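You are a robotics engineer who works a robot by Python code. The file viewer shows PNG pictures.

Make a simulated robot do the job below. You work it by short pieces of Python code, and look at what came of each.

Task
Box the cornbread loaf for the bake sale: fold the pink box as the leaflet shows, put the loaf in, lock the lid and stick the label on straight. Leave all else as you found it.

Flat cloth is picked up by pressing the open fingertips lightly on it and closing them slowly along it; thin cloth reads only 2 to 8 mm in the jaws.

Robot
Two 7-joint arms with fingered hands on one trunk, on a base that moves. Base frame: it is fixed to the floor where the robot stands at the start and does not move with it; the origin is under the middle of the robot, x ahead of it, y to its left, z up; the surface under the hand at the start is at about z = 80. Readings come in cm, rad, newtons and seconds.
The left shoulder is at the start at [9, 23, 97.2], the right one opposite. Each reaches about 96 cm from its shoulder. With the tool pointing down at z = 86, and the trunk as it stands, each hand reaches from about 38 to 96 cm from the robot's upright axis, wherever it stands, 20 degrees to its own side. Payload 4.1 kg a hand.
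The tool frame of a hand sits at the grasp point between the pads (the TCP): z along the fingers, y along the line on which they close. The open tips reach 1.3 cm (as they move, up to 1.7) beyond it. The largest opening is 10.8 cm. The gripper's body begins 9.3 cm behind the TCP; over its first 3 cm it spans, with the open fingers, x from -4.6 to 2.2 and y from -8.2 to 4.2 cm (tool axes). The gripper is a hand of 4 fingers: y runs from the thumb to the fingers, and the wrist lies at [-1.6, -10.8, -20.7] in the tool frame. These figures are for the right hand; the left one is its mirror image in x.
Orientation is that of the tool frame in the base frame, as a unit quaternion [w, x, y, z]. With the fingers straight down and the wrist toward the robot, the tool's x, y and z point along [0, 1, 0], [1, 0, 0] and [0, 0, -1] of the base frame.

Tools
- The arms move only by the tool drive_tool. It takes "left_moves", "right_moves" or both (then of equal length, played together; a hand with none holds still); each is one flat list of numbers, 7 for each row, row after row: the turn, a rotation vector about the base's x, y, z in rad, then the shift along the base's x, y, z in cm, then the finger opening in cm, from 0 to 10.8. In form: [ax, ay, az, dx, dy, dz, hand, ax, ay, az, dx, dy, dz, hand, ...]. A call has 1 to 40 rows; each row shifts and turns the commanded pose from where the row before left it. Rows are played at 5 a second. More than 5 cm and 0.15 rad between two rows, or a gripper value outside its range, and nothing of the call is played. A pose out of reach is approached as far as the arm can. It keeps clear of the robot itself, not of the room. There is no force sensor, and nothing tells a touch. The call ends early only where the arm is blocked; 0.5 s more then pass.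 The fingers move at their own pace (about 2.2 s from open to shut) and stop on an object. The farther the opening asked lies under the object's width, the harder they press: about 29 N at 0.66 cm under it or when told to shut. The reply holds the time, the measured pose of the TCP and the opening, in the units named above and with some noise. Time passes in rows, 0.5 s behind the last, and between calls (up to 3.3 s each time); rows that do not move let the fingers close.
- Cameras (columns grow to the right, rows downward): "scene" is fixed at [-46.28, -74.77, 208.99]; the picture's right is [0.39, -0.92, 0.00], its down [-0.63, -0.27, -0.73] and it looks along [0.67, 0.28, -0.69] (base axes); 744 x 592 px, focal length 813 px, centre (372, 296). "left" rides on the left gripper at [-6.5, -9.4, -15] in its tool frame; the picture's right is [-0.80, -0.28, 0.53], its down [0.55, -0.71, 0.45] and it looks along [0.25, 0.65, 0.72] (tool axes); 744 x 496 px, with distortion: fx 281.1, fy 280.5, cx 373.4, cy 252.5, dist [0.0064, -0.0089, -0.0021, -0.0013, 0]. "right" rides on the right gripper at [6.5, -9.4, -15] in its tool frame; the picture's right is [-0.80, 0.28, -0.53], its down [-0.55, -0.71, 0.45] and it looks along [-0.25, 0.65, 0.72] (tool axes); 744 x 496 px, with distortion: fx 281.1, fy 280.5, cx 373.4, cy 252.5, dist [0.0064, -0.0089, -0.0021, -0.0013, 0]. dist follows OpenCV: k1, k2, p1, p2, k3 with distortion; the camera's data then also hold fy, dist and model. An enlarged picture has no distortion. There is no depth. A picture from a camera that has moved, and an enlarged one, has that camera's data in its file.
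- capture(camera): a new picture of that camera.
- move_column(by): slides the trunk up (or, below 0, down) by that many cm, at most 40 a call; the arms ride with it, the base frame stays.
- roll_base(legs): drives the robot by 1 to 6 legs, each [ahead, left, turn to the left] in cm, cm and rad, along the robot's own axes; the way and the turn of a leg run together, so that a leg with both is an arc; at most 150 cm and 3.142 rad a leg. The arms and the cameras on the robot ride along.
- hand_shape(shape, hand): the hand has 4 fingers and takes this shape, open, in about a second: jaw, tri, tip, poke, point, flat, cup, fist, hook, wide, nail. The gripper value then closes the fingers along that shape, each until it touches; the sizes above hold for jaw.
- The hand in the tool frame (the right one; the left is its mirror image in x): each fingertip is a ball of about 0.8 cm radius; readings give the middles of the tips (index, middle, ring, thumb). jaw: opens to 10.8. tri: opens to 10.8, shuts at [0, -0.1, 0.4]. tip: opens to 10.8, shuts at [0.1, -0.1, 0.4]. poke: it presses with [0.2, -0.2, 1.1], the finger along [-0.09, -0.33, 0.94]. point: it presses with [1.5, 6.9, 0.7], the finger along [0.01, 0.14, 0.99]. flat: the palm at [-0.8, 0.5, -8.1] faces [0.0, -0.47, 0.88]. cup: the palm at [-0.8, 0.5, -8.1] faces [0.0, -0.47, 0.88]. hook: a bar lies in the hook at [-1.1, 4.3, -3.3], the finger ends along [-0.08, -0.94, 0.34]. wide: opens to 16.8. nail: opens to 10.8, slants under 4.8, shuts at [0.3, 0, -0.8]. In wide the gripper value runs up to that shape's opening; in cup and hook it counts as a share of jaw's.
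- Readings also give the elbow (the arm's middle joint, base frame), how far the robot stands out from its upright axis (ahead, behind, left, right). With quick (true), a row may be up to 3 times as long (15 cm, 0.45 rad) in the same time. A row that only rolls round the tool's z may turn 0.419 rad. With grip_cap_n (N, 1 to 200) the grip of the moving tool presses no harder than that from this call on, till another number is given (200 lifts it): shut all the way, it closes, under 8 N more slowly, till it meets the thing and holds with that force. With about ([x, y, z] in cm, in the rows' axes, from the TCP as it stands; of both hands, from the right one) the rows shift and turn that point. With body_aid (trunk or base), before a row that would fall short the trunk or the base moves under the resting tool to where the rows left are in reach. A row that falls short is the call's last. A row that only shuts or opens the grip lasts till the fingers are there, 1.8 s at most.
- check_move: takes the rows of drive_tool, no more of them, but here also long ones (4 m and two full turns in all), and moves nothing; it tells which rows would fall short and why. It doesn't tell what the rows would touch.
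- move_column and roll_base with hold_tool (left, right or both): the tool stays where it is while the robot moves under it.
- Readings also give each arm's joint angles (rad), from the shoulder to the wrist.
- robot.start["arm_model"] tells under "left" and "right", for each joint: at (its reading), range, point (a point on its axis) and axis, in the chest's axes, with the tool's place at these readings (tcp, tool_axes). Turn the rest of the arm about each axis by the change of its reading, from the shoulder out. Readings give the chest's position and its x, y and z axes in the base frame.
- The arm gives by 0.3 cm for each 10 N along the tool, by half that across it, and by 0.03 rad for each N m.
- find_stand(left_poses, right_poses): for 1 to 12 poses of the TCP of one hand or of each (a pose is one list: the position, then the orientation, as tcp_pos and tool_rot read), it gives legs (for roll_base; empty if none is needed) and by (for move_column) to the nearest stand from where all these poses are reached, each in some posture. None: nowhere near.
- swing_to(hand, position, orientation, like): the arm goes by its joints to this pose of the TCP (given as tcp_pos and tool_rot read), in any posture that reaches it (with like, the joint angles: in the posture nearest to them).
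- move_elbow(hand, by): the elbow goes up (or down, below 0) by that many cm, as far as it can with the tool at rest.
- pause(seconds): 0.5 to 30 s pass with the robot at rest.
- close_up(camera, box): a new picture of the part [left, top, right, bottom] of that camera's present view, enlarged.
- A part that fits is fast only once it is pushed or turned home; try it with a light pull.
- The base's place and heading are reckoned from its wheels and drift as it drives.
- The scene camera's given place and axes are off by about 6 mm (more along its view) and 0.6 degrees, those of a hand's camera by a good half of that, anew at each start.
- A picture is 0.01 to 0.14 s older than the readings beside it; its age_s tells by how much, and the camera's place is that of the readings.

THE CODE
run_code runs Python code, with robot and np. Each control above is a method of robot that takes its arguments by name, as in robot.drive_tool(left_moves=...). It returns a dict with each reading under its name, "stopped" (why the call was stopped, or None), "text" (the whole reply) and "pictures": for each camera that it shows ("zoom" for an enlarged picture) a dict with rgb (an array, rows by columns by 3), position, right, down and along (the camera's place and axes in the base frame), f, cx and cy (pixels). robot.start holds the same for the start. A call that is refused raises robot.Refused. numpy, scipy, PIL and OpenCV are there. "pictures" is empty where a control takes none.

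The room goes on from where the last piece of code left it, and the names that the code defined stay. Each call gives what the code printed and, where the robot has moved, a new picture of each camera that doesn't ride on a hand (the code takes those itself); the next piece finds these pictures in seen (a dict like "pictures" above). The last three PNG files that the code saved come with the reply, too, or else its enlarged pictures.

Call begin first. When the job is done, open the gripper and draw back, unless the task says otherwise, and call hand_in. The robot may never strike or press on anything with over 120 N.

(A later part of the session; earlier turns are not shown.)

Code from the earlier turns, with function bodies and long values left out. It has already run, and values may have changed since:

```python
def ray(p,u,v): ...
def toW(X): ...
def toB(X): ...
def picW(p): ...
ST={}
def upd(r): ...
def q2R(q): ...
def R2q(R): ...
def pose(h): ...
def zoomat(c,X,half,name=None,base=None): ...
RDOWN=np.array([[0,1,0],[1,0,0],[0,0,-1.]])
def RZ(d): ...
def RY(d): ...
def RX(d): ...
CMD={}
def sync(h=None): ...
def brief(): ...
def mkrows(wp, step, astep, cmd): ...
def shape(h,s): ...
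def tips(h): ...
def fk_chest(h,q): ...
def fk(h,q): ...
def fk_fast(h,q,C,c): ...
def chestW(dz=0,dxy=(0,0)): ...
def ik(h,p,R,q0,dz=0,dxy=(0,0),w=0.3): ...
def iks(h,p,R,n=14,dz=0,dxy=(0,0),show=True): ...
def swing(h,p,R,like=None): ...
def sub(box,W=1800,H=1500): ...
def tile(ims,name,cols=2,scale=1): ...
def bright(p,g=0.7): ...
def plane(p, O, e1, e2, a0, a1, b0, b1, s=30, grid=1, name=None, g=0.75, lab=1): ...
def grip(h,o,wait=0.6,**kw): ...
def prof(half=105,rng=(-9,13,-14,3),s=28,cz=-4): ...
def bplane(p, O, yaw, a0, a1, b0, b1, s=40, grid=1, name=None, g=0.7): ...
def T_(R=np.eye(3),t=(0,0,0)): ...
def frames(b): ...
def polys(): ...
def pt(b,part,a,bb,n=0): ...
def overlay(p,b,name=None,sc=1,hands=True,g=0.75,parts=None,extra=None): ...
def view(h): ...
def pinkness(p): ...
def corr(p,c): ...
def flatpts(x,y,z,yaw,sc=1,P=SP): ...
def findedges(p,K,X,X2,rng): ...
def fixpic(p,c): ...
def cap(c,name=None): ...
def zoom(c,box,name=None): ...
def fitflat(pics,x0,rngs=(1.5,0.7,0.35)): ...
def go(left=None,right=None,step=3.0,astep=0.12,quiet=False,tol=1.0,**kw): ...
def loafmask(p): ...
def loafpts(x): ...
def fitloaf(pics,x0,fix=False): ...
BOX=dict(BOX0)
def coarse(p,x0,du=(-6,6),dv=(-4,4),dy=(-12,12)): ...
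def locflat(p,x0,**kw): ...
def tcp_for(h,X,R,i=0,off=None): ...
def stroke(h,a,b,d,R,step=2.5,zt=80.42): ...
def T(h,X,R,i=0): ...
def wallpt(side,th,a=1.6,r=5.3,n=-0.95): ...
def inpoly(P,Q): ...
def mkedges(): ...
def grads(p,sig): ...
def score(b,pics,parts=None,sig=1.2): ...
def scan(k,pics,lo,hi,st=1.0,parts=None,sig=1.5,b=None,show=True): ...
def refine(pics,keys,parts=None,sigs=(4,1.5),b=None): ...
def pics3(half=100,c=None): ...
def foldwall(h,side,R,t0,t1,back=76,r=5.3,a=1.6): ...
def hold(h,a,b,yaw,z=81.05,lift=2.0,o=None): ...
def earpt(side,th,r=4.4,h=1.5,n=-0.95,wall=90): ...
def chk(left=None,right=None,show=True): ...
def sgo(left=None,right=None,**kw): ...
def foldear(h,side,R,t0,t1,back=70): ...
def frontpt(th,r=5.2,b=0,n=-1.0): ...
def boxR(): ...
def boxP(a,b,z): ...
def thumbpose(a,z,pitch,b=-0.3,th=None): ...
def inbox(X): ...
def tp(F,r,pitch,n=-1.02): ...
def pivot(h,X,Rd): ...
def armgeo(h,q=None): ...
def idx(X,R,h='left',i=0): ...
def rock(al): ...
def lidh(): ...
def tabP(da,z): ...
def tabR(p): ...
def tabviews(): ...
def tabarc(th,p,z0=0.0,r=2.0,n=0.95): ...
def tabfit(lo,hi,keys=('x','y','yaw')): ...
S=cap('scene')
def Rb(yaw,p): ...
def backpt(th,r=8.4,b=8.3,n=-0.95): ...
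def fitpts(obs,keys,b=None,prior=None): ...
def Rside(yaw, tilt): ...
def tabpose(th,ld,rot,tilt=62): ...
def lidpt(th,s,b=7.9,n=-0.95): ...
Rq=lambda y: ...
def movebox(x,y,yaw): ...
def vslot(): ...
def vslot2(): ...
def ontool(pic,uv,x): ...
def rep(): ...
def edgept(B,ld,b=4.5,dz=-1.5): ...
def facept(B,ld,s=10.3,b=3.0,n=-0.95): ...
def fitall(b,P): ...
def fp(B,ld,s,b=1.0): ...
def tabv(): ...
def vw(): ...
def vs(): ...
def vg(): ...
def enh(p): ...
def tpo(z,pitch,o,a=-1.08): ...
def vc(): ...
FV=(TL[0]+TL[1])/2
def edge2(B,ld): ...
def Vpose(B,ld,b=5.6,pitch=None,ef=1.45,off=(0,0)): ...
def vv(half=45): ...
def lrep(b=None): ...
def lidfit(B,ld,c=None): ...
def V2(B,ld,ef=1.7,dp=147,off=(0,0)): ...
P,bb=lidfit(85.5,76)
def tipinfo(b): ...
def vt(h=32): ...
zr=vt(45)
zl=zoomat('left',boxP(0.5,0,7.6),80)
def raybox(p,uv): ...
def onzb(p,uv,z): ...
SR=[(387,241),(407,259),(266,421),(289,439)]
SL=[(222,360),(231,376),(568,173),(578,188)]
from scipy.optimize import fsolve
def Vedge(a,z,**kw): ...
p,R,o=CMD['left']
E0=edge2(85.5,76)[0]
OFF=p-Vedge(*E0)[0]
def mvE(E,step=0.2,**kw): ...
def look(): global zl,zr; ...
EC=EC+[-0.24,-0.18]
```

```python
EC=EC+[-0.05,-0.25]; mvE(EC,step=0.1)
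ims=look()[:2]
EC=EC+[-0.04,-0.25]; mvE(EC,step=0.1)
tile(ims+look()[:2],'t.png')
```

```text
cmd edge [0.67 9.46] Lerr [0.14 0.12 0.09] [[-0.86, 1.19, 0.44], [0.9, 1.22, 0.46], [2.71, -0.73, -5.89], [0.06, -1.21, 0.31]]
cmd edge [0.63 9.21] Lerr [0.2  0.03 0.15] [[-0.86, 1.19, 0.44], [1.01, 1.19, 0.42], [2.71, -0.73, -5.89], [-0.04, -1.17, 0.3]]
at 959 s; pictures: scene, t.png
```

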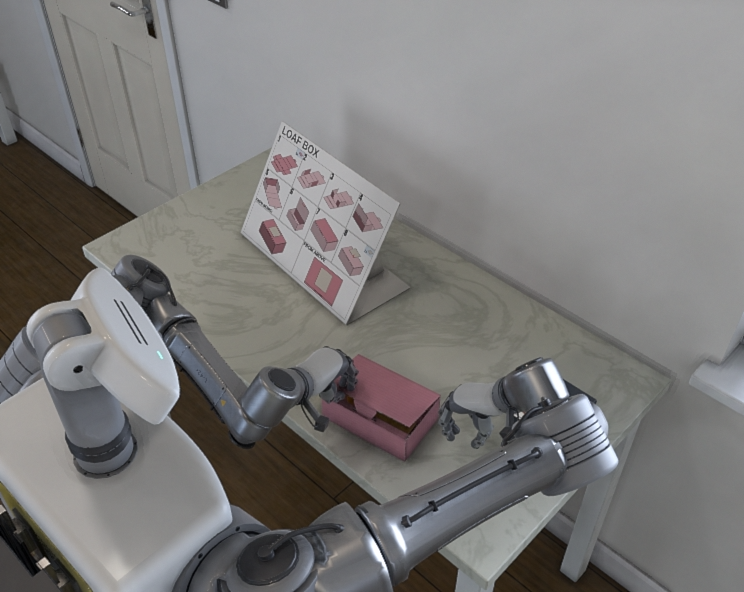

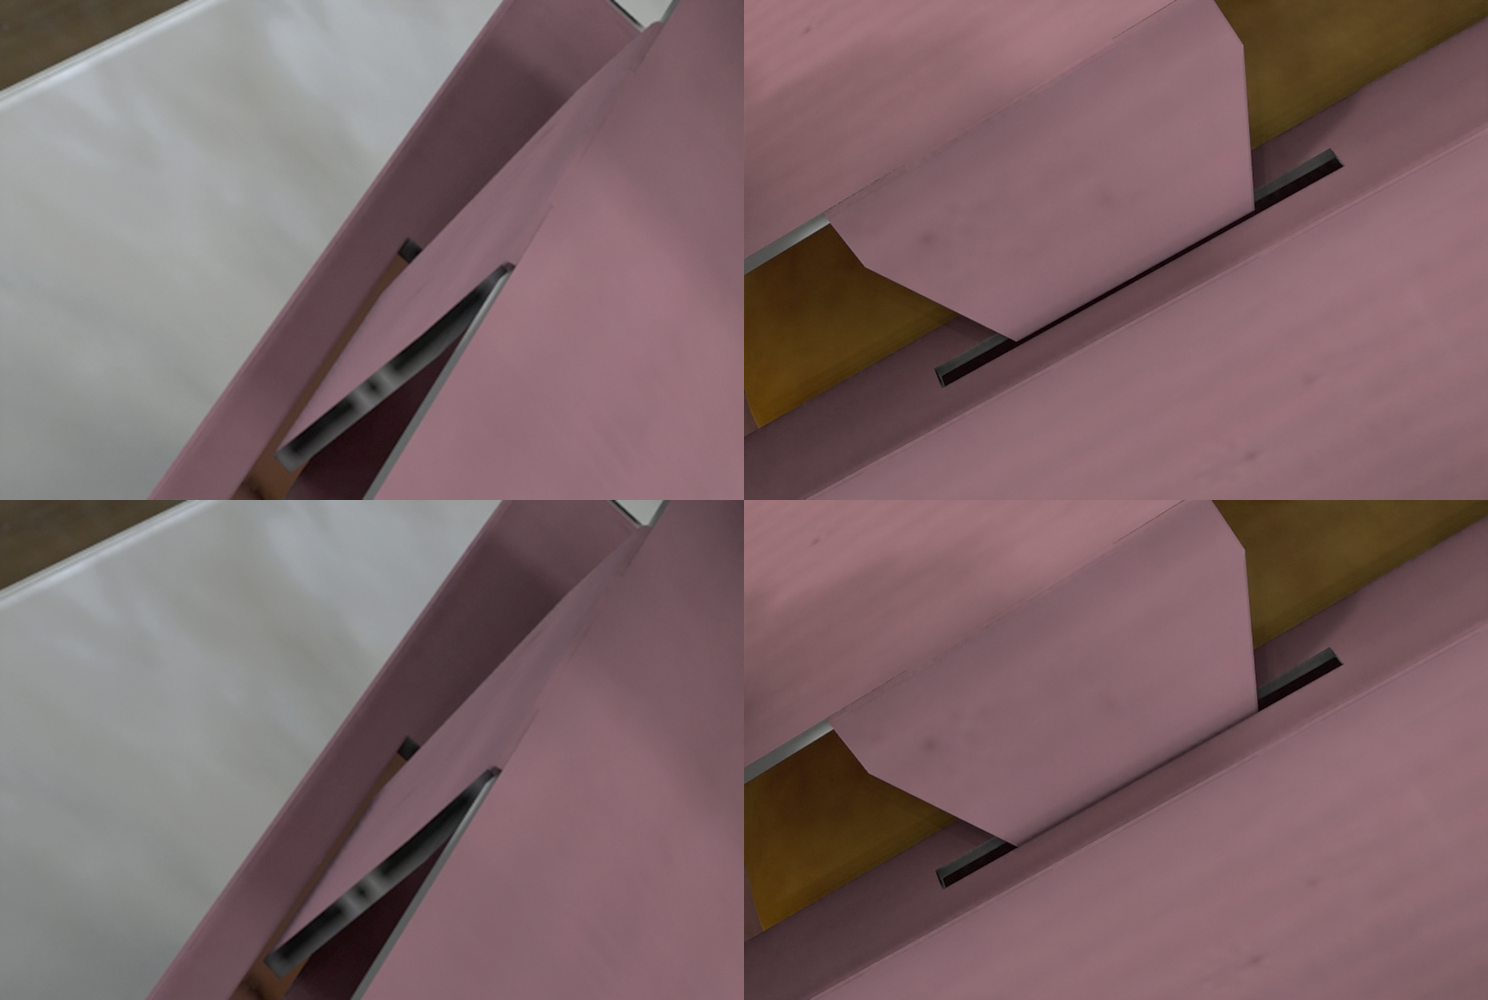

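```python
EC=EC+[-0.06,-0.4]; mvE(EC,step=0.12)
ims=look()[:2]
EC=EC+[-0.05,-0.4]; mvE(EC,step=0.12)
print(inbox(tips('left')).round(2).tolist())
tile(ims+look(),'t.png')
```

```text
cmd edge [0.57 8.81] Lerr [0.05 0.02 0.01] [[-0.86, 1.19, 0.44], [0.88, 1.24, 0.56], [2.71, -0.73, -5.89], [-0.02, -1.26, 0.32]]
cmd edge [0.52 8.41] Lerr [ 0.09 -0.13  0.04] [[-0.86, 1.19, 0.44], [0.88, 1.21, 0.48], [2.71, -0.73, -5.89], [-0.02, -1.26, 0.32]]
[[2.45, 4.61, 9.11], [2.49, 6.35, 9.09], [-1.98, 8.19, 14.02], [0.19, 5.46, 8.17]]
at 961 s; pictures: scene, t.png
```

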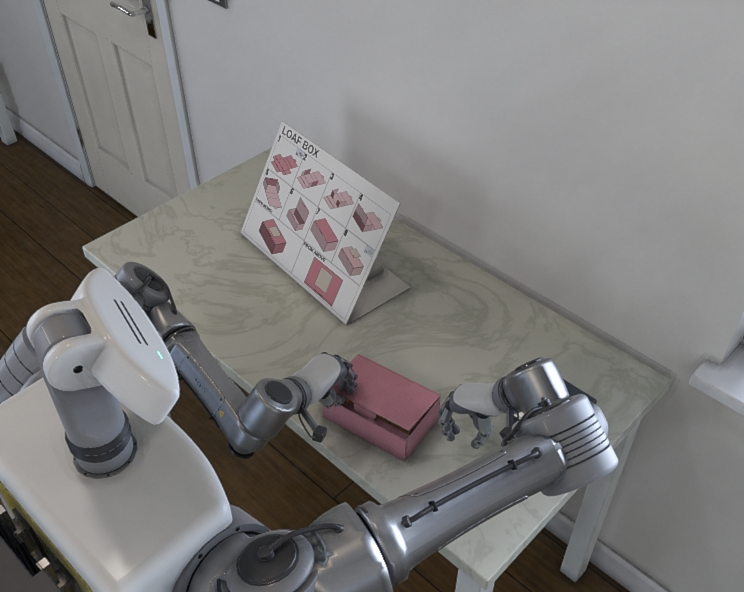

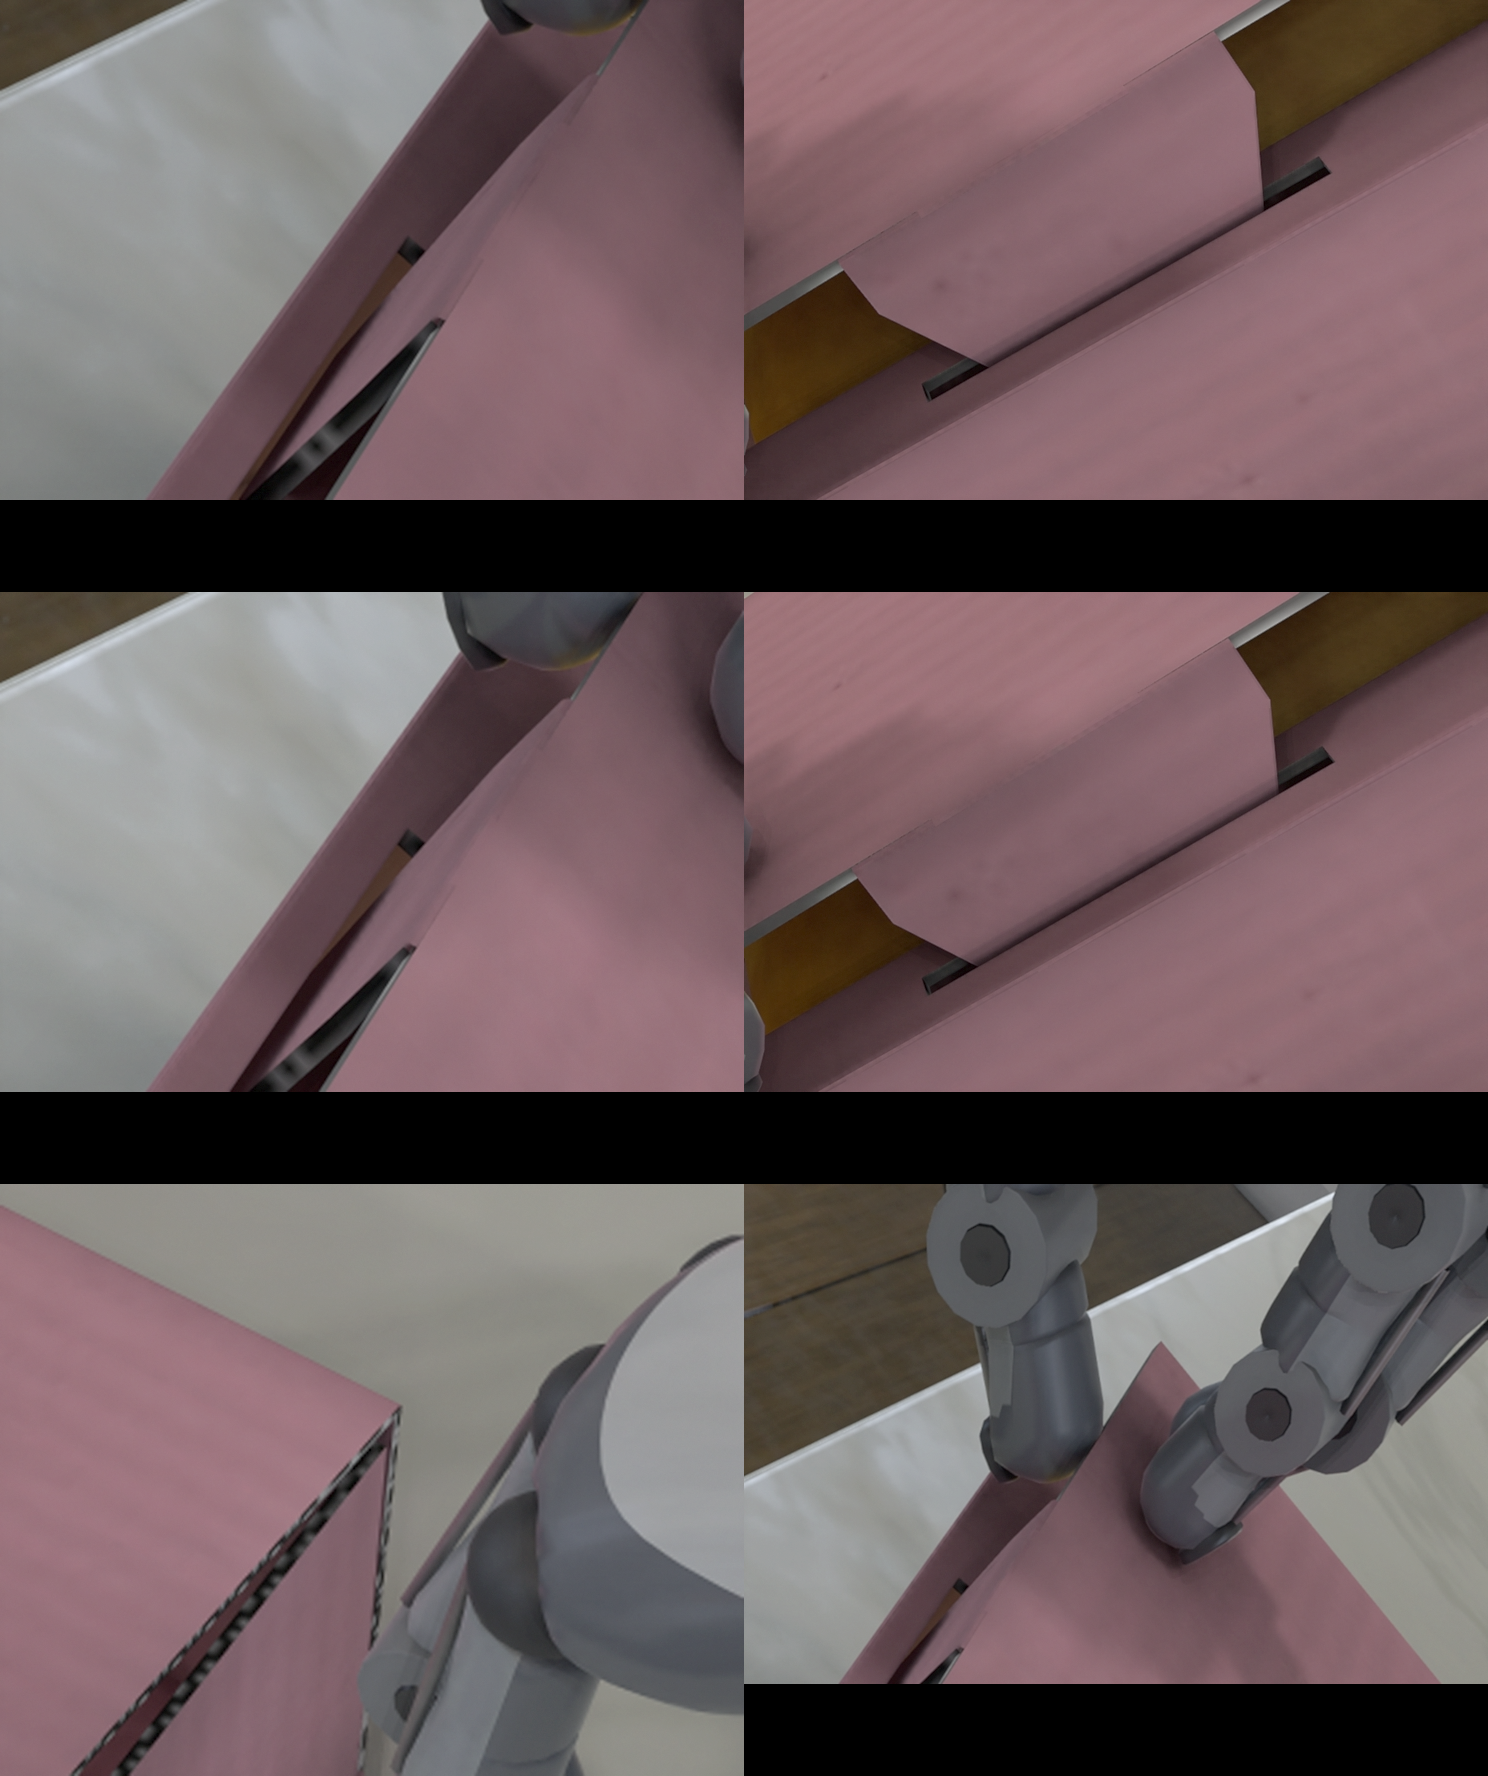

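```python
p,R,o=CMD['left']
FC=p+R@FV; print(inbox(FC).round(2))
pit0=np.degrees(np.arctan2((boxR().T@R)[0,2],-(boxR().T@R)[2,2])); print(pit0)
def Fpose(c,pitch,o):
    R_=boxR()@RY(-pitch)@RDOWN; return (c-R_@np.array([FV[0],FV[1]+(o-0.8)/2,FV[2]]),R_,o)
def bv(a,b,z): return boxR()@np.array([a,b,z],float)
for o_ in(1.3,1.8):
    sgo(left=[Fpose(FC,pit0,o_)],step=1.0,quiet=True); upd(robot.pause(seconds=0.5)); print(ST['left_opening'],inbox(tips('left')).round(2).tolist())
ims=look()
FC=FC+bv(0.3,0,-0.08)
sgo(left=[Fpose(FC,3,1.8)],step=0.3,astep=0.03,quiet=True); print(ST['left_opening'],inbox(tips('left')).round(2).tolist())
i2=look()
tile([ims[0],ims[3],i2[0],i2[3]],'t.png')
```

```text
[2.37 5.65 9.1 ]
25.54697889328418
1.22 [[2.46, 4.64, 9.11], [2.53, 6.46, 9.23], [-2.14, 8.26, 14.02], [-0.21, 5.54, 8.15]]
1.79 [[2.69, 4.64, 8.94], [2.6, 6.45, 8.99], [-2.27, 8.25, 13.68], [-0.59, 5.53, 7.62]]
1.82 [[2.97, 4.55, 8.88], [2.9, 6.36, 8.95], [0.13, 8.17, 15.11], [-0.57, 5.42, 8.87]]
at 967 s; pictures: scene, t.png
```

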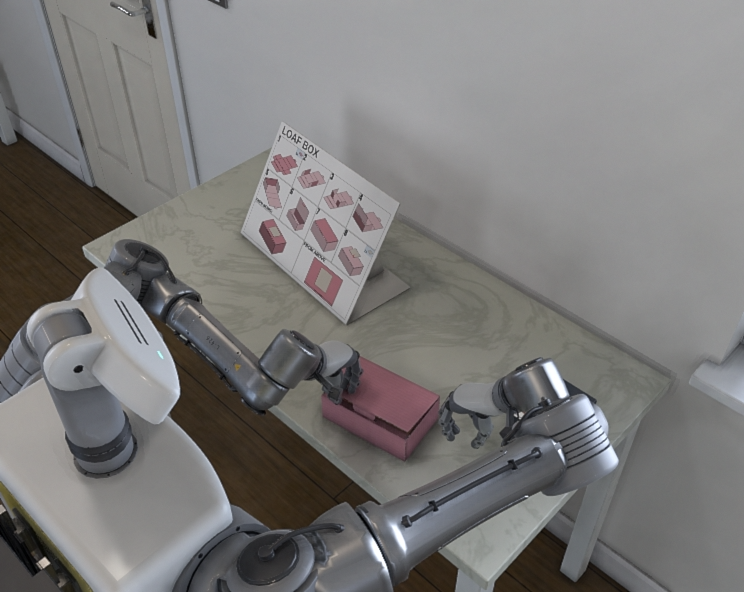

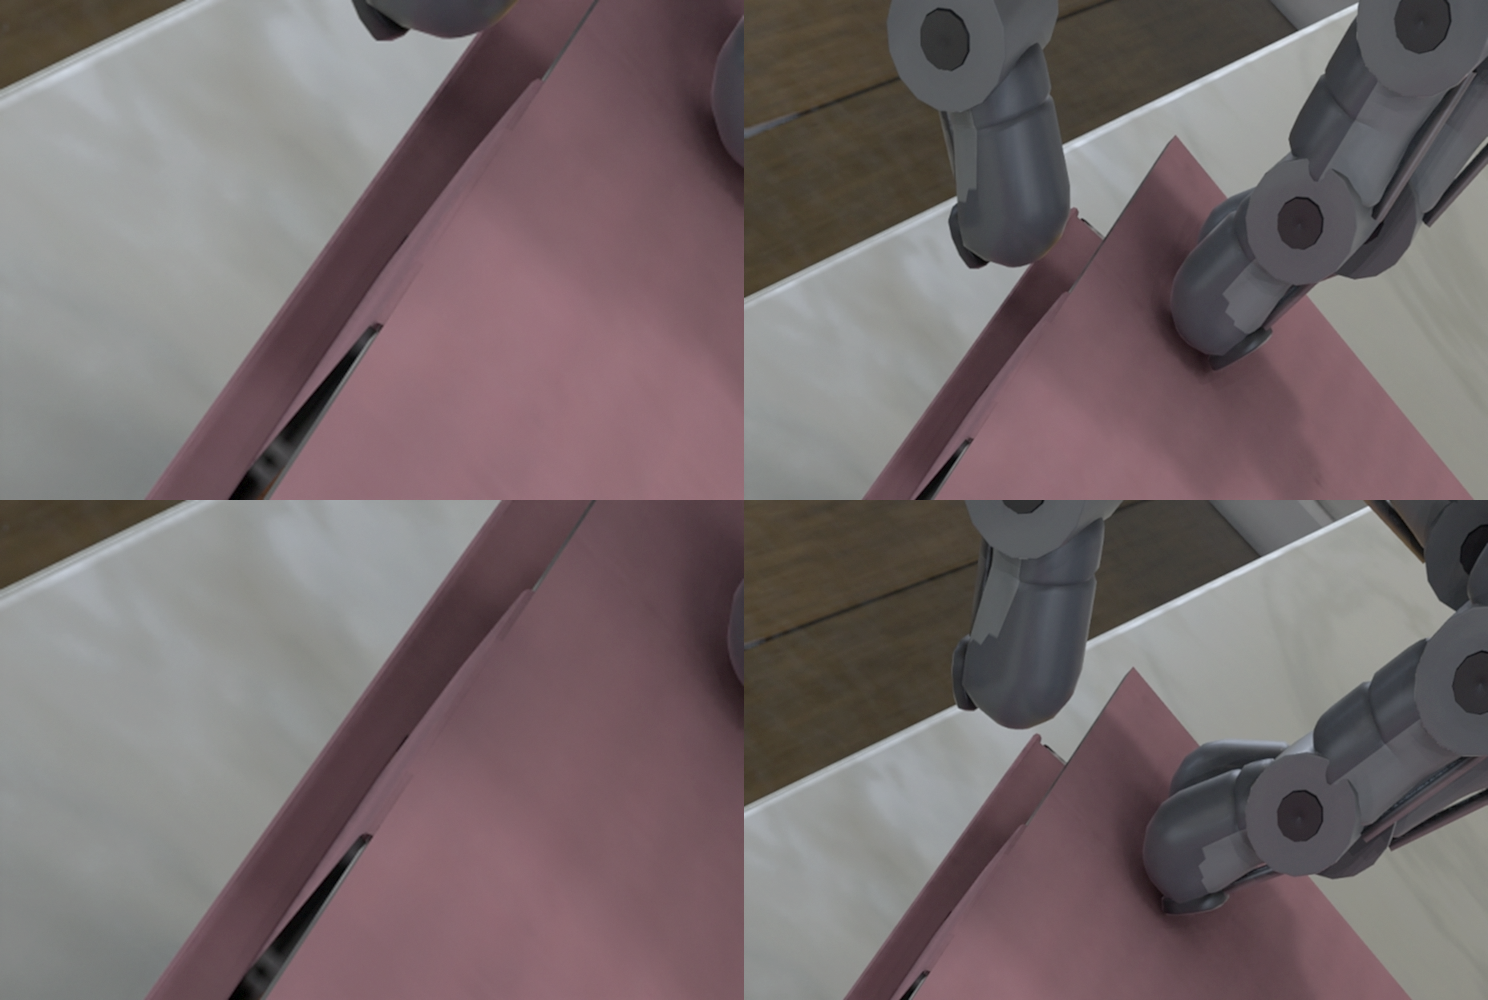

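```python
def vl(): return overlay(zoomat('left',boxP(0.5,0,7.0),75),None,hands=False)
def vsc(): return overlay(zoomat('scene',boxP(3,-5,6),42,base=S),None,hands=False)
ims=[]
for dz in(0.45,0.35):
    FC=FC+bv(0.0,0,-dz); sgo(left=[Fpose(FC,3,1.8)],step=0.12,quiet=True)
    print('Lerr',((pose('left')[0]-CMD['left'][0])@boxR()).round(2),inbox(tips('left')).round(2).tolist())
    ims+=[vl(),vsc()]
tile(ims,'t.png')
```

```text
Lerr [ 0.12 -0.13 -0.05] [[2.82, 4.58, 8.45], [2.68, 6.33, 8.55], [-0.02, 8.2, 14.68], [-0.72, 5.45, 8.44]]
Lerr [ 0.02 -0.06 -0.12] [[2.61, 4.61, 8.14], [2.76, 6.45, 8.11], [-0.11, 8.28, 14.26], [-0.81, 5.53, 8.02]]
at 969 s; pictures: scene, t.png
```

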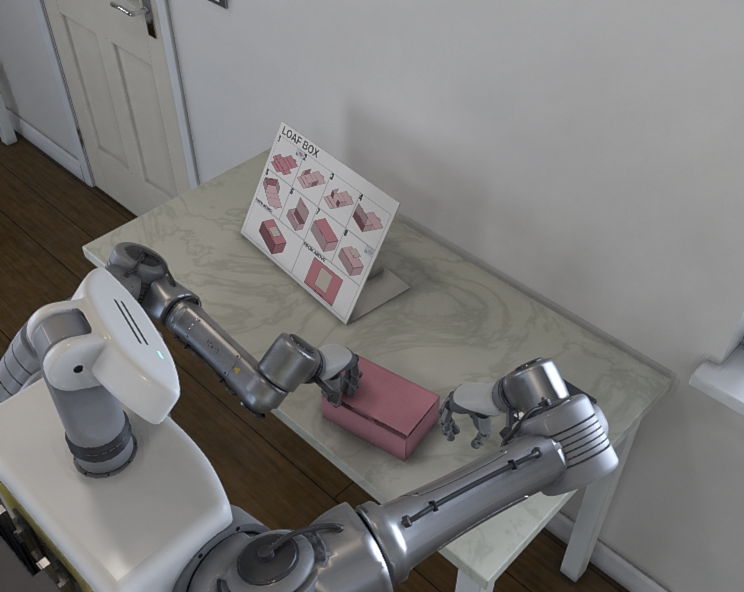

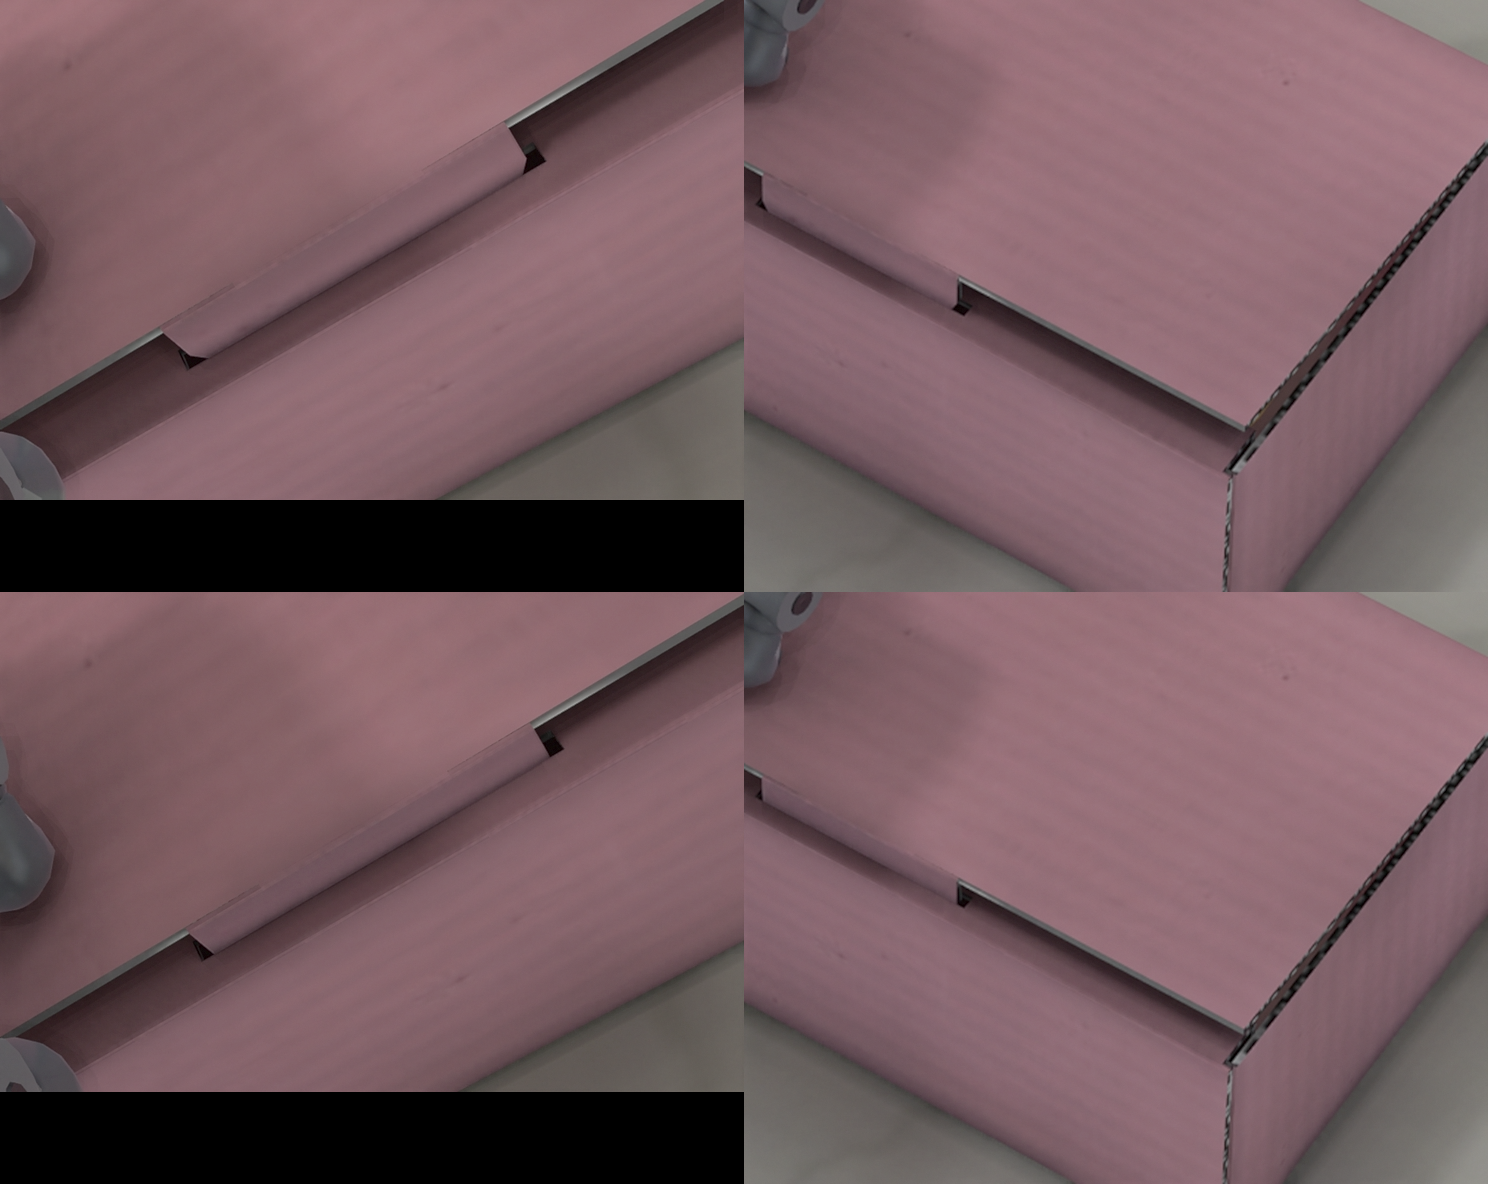

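```python
ims=[]
for dz in(0.25,0.2):
    FC=FC+bv(0.02,0,-dz); sgo(left=[Fpose(FC,3,1.8)],step=0.12,quiet=True)
    print('Lerr',((pose('left')[0]-CMD['left'][0])@boxR()).round(2),inbox(tips('left')).round(2).tolist())
    ims+=[vl(),vsc()]
tile(ims,'t.png')
```

```text
Lerr [ 0.05 -0.01  0.12] [[2.72, 4.72, 8.14], [2.81, 6.5, 8.1], [-0.06, 8.33, 14.25], [-0.76, 5.58, 8.01]]
Lerr [ 0.26 -0.06  0.11] [[2.92, 4.62, 7.93], [3.04, 6.45, 7.9], [0.16, 8.27, 14.04], [-0.53, 5.53, 7.8]]
at 971 s; pictures: scene, t.png
```

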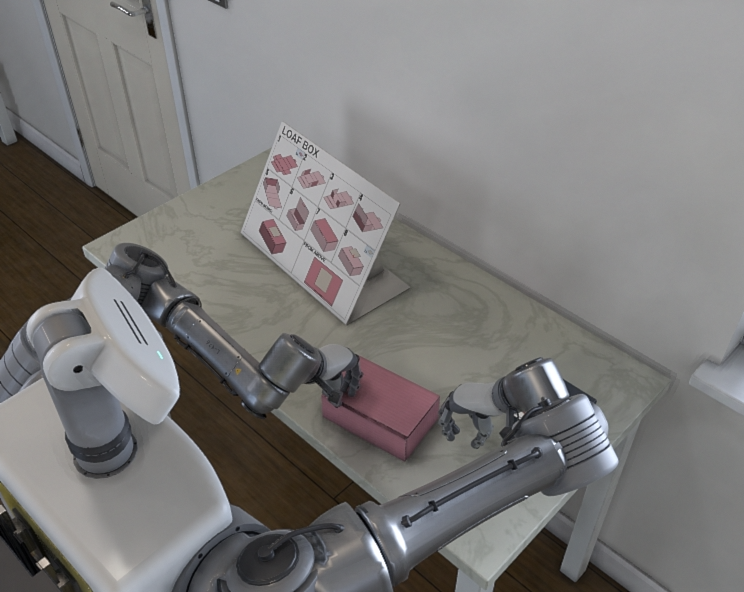

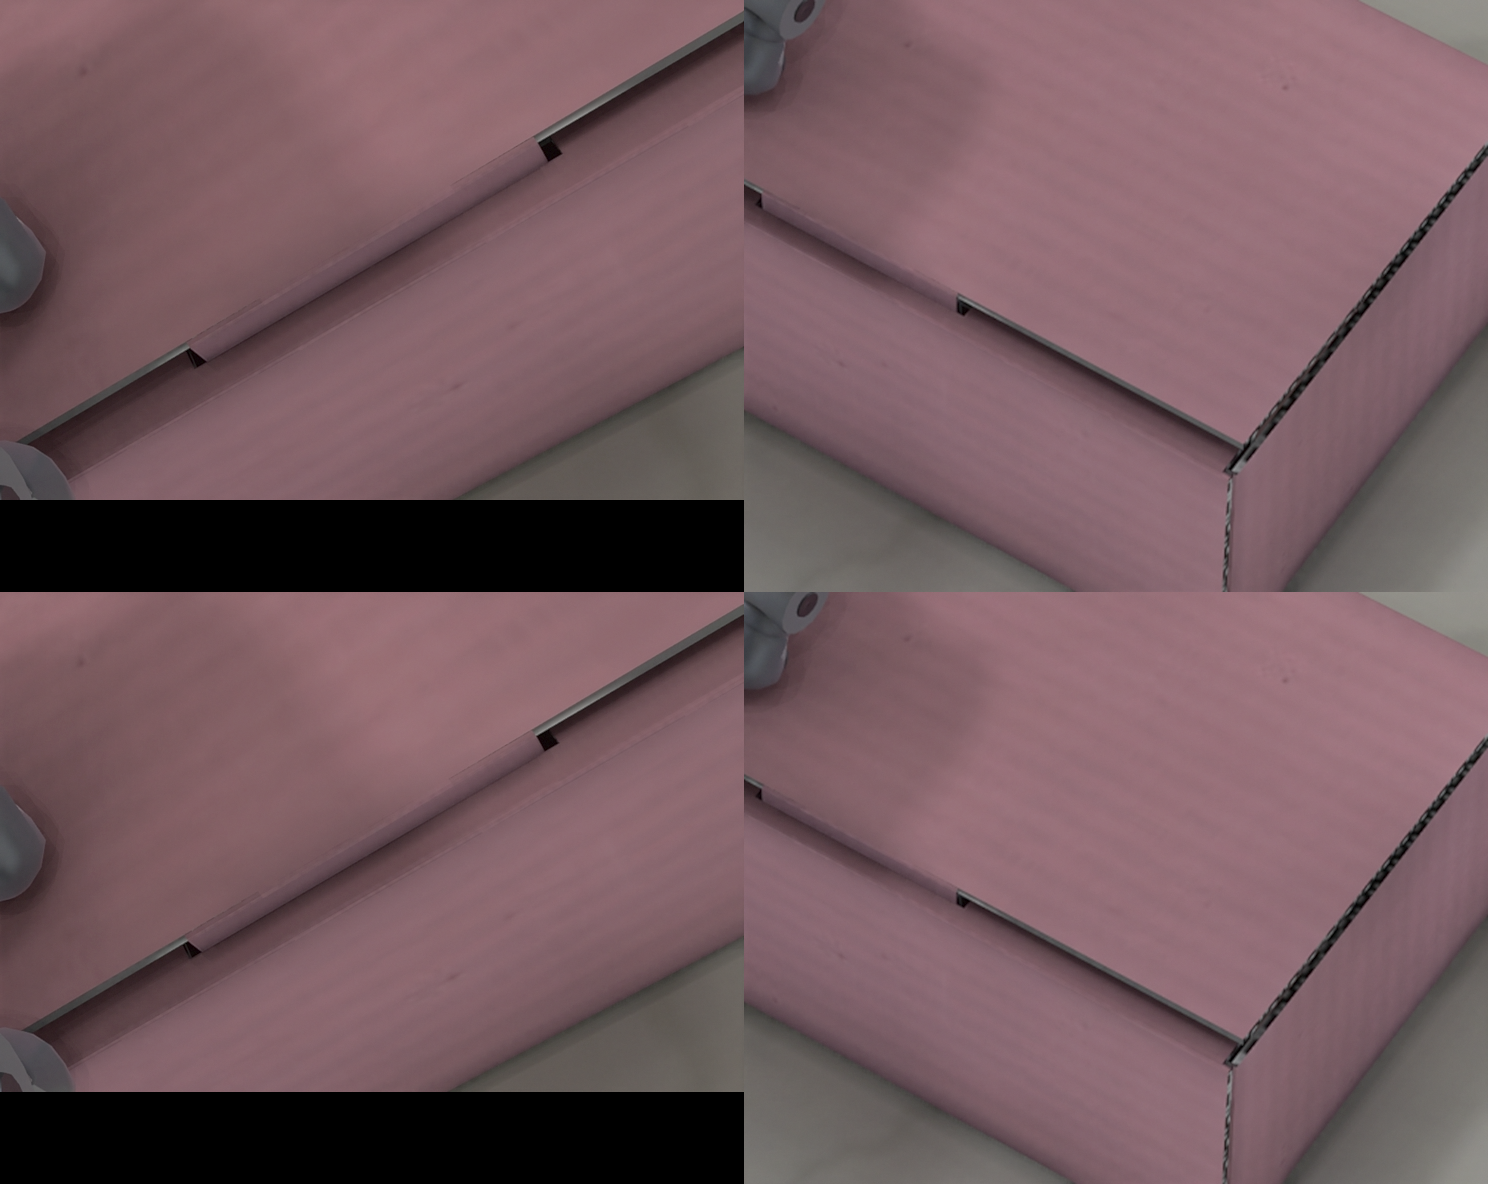

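```python
ims=[]
for dz in(0.15,0.15):
    FC=FC+bv(-0.03,0,-dz); sgo(left=[Fpose(FC,3,1.8)],step=0.08,quiet=True); upd(robot.pause(seconds=0.5))
    print('Lerr',((pose('left')[0]-CMD['left'][0])@boxR()).round(2),inbox(tips('left')).round(2).tolist(),ST['left_fingertips'])
    ims+=[vl(),vsc()]
tile(ims,'t.png')
```

```text
Lerr [0.2  0.   0.12] [[2.76, 4.7, 7.72], [2.95, 6.51, 7.76], [0.07, 8.34, 13.9], [-0.62, 5.6, 7.66]] [[-0.91, 1.58, 0.45], [0.9, 1.77, 0.42], [2.71, -0.73, -5.89], [-0.02, -1.8, 0.3]]
Lerr [ 0.25 -0.    0.2 ] [[2.78, 4.7, 7.64], [2.97, 6.51, 7.68], [0.12, 8.32, 13.84], [-0.6, 5.59, 7.6]] [[-0.91, 1.58, 0.45], [0.9, 1.77, 0.42], [2.71, -0.73, -5.89], [-0.02, -1.8, 0.3]]
at 973 s; pictures: scene, t.png
```

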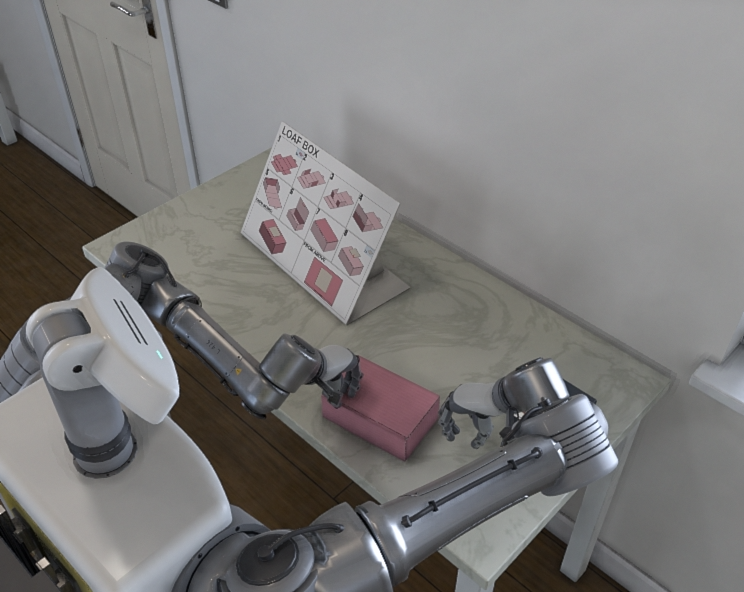

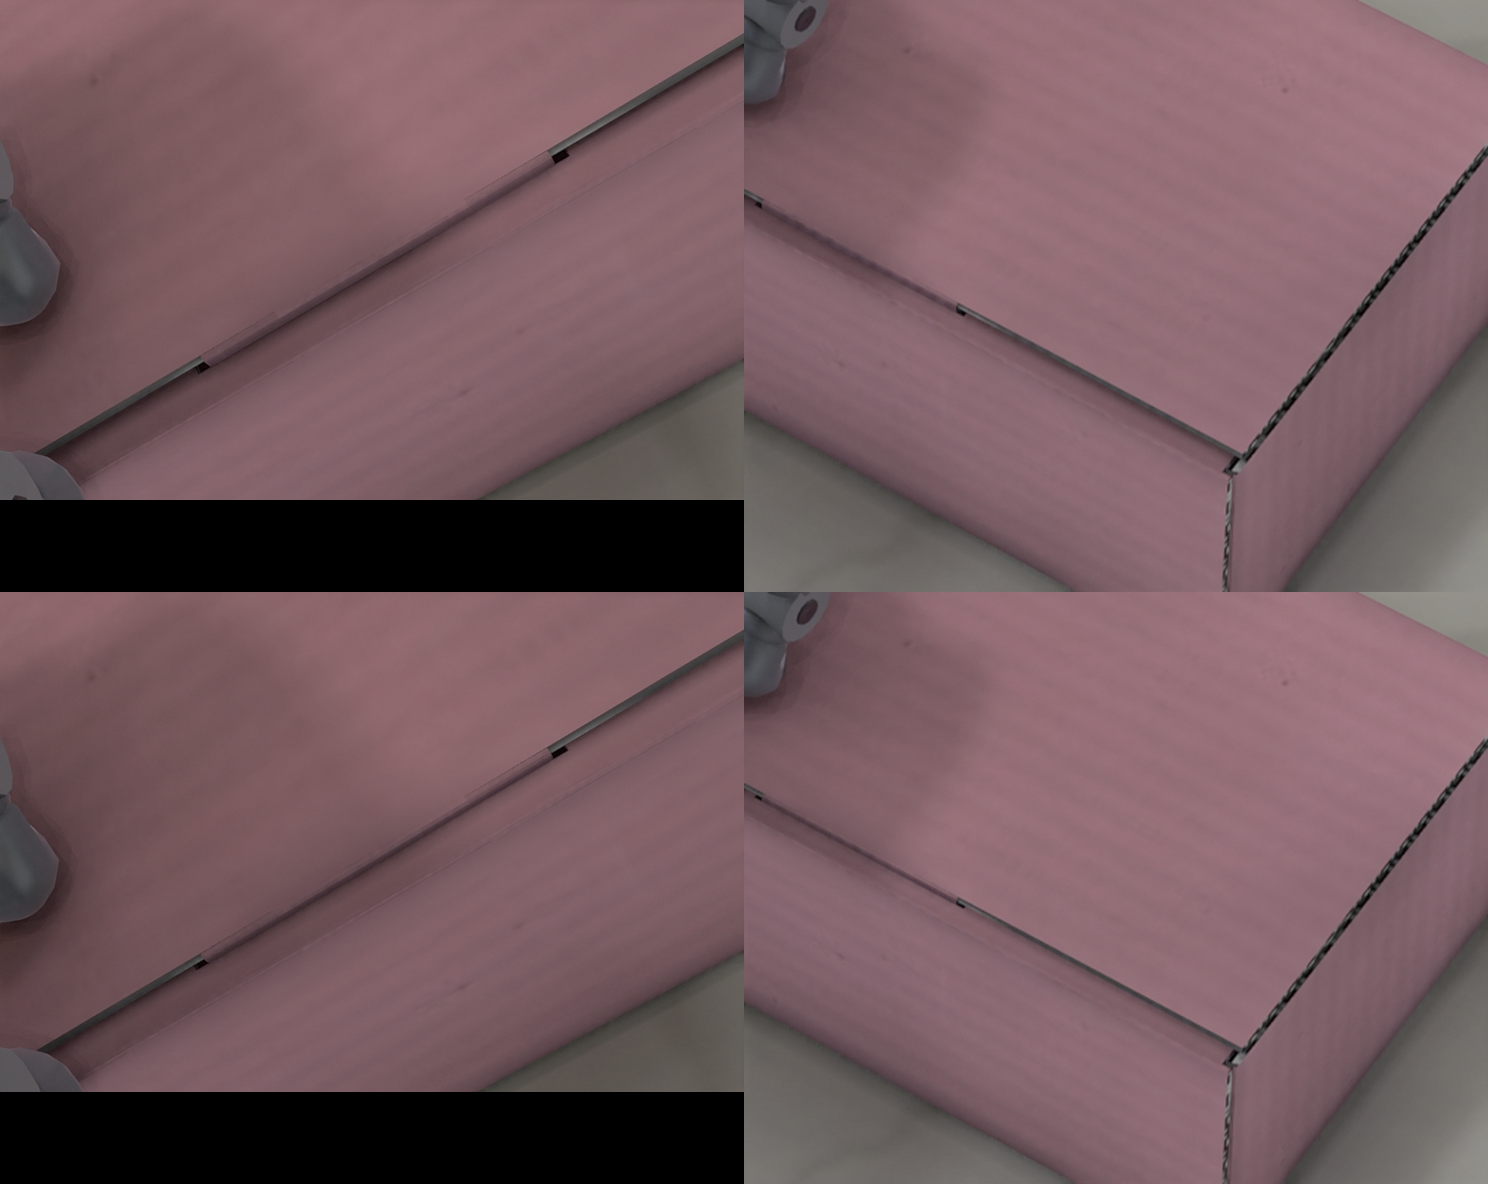

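```python
ims=[]
for dz in(0.5,0.6):
    FC=FC+bv(0.0,0,dz); sgo(left=[Fpose(FC,3,1.8)],step=0.1,quiet=True); upd(robot.pause(seconds=1.0))
    print('Lerr',((pose('left')[0]-CMD['left'][0])@boxR()).round(2),inbox(tips('left')).round(2).tolist())
    ims+=[vl(),vsc()]
tile(ims,'t.png')
```

```text
Lerr [ 0.17 -0.12 -0.08] [[2.82, 4.57, 7.87], [2.85, 6.33, 7.76], [0.08, 8.19, 14.07], [-0.68, 5.48, 7.83]]
Lerr [-0.09 -0.04 -0.14] [[2.55, 4.64, 8.41], [2.58, 6.4, 8.3], [-0.19, 8.27, 14.61], [-0.95, 5.55, 8.37]]
at 978 s; pictures: scene, t.png
```

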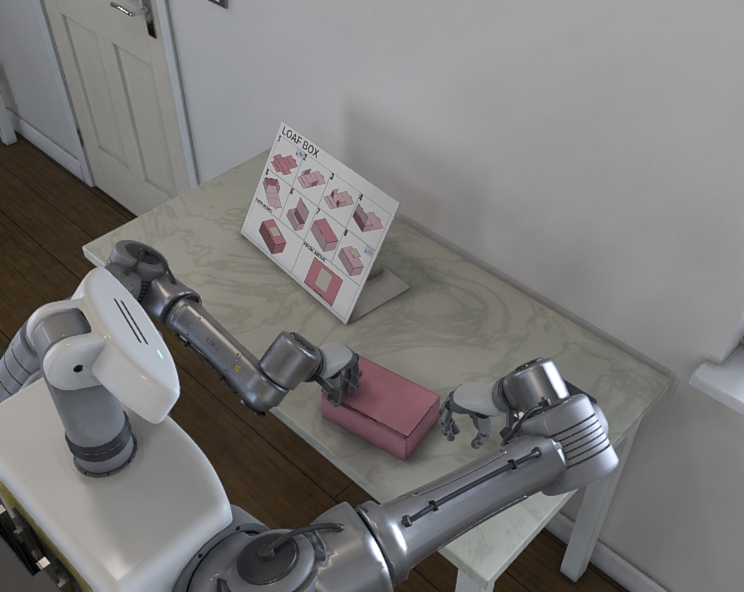

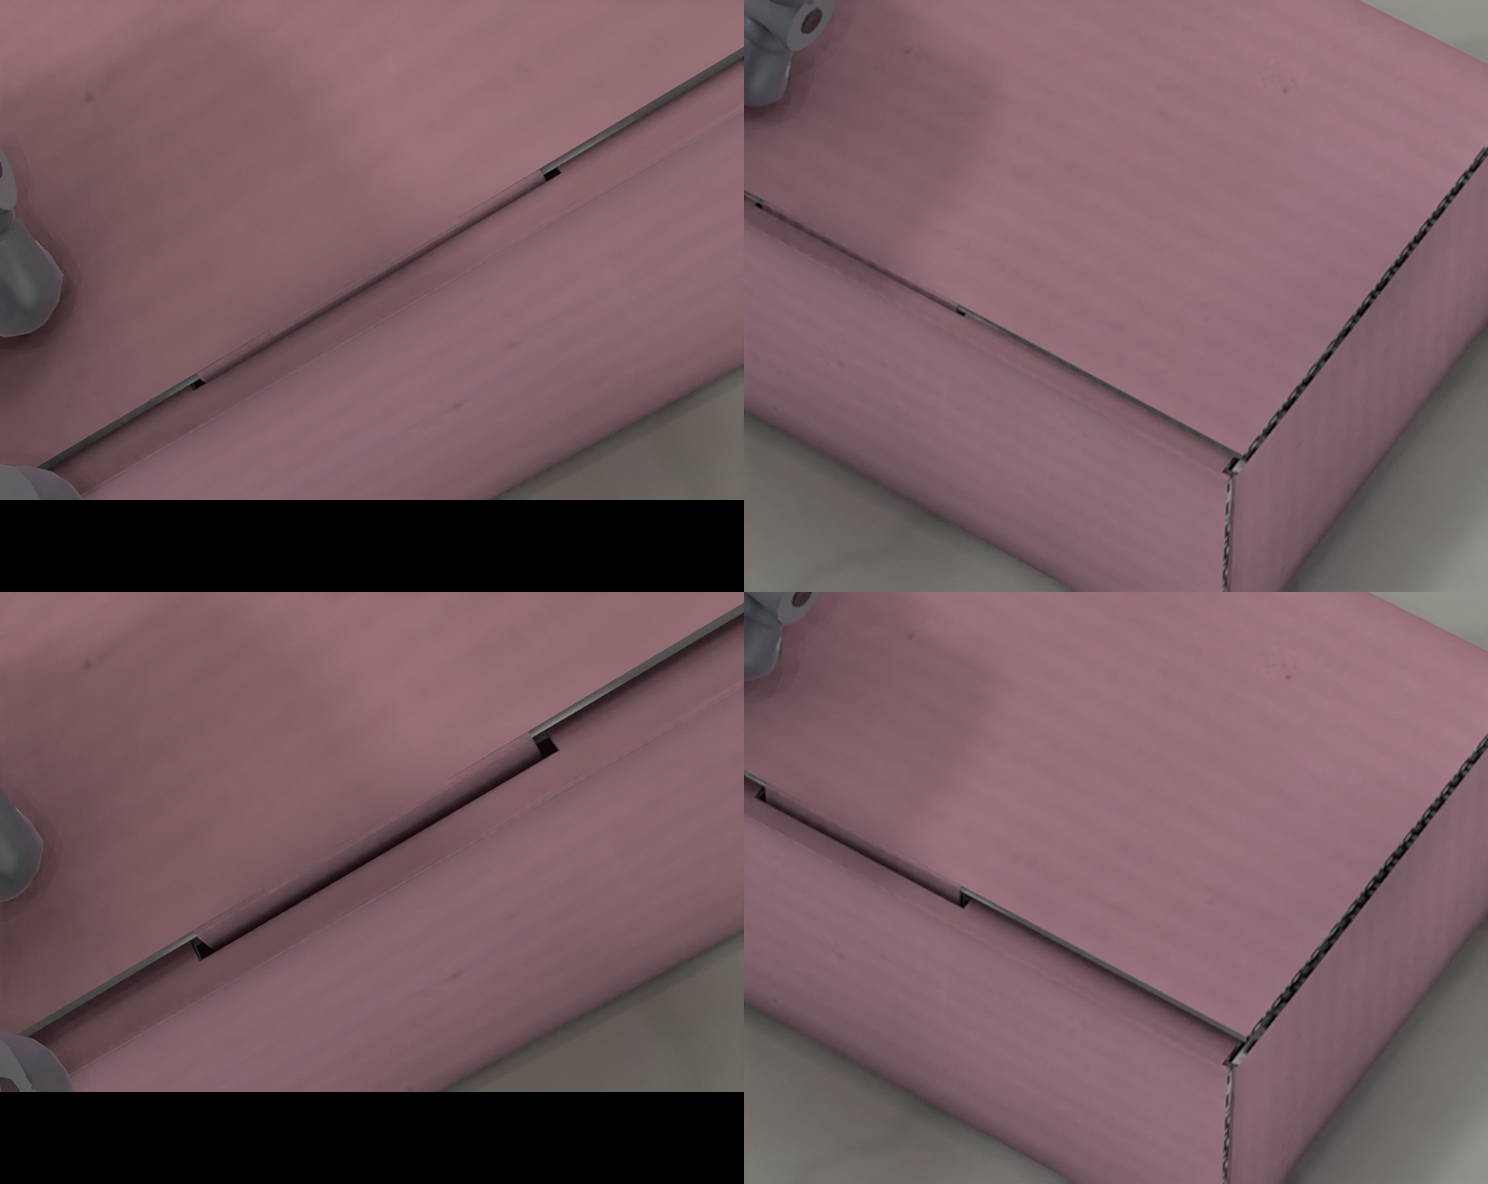

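```python
ims=[]
for dz in(0.25,0.3):
    FC=FC+bv(0.0,0,dz); sgo(left=[Fpose(FC,3,1.8)],step=0.1,quiet=True); upd(robot.pause(seconds=1.0))
    print('Lerr',((pose('left')[0]-CMD['left'][0])@boxR()).round(2),inbox(tips('left')).round(2).tolist())
    ims+=[vl(),vsc()]
tile(ims+[vv(50)],'t.png')
```

```text
Lerr [ 0.07 -0.06 -0.17] [[2.71, 4.63, 8.63], [2.74, 6.39, 8.52], [-0.02, 8.26, 14.83], [-0.79, 5.54, 8.59]]
Lerr [-0.07 -0.17 -0.1 ] [[2.57, 4.51, 9.0], [2.6, 6.27, 8.89], [-0.17, 8.14, 15.2], [-0.93, 5.42, 8.96]]
at 981 s; pictures: scene, t.png
```

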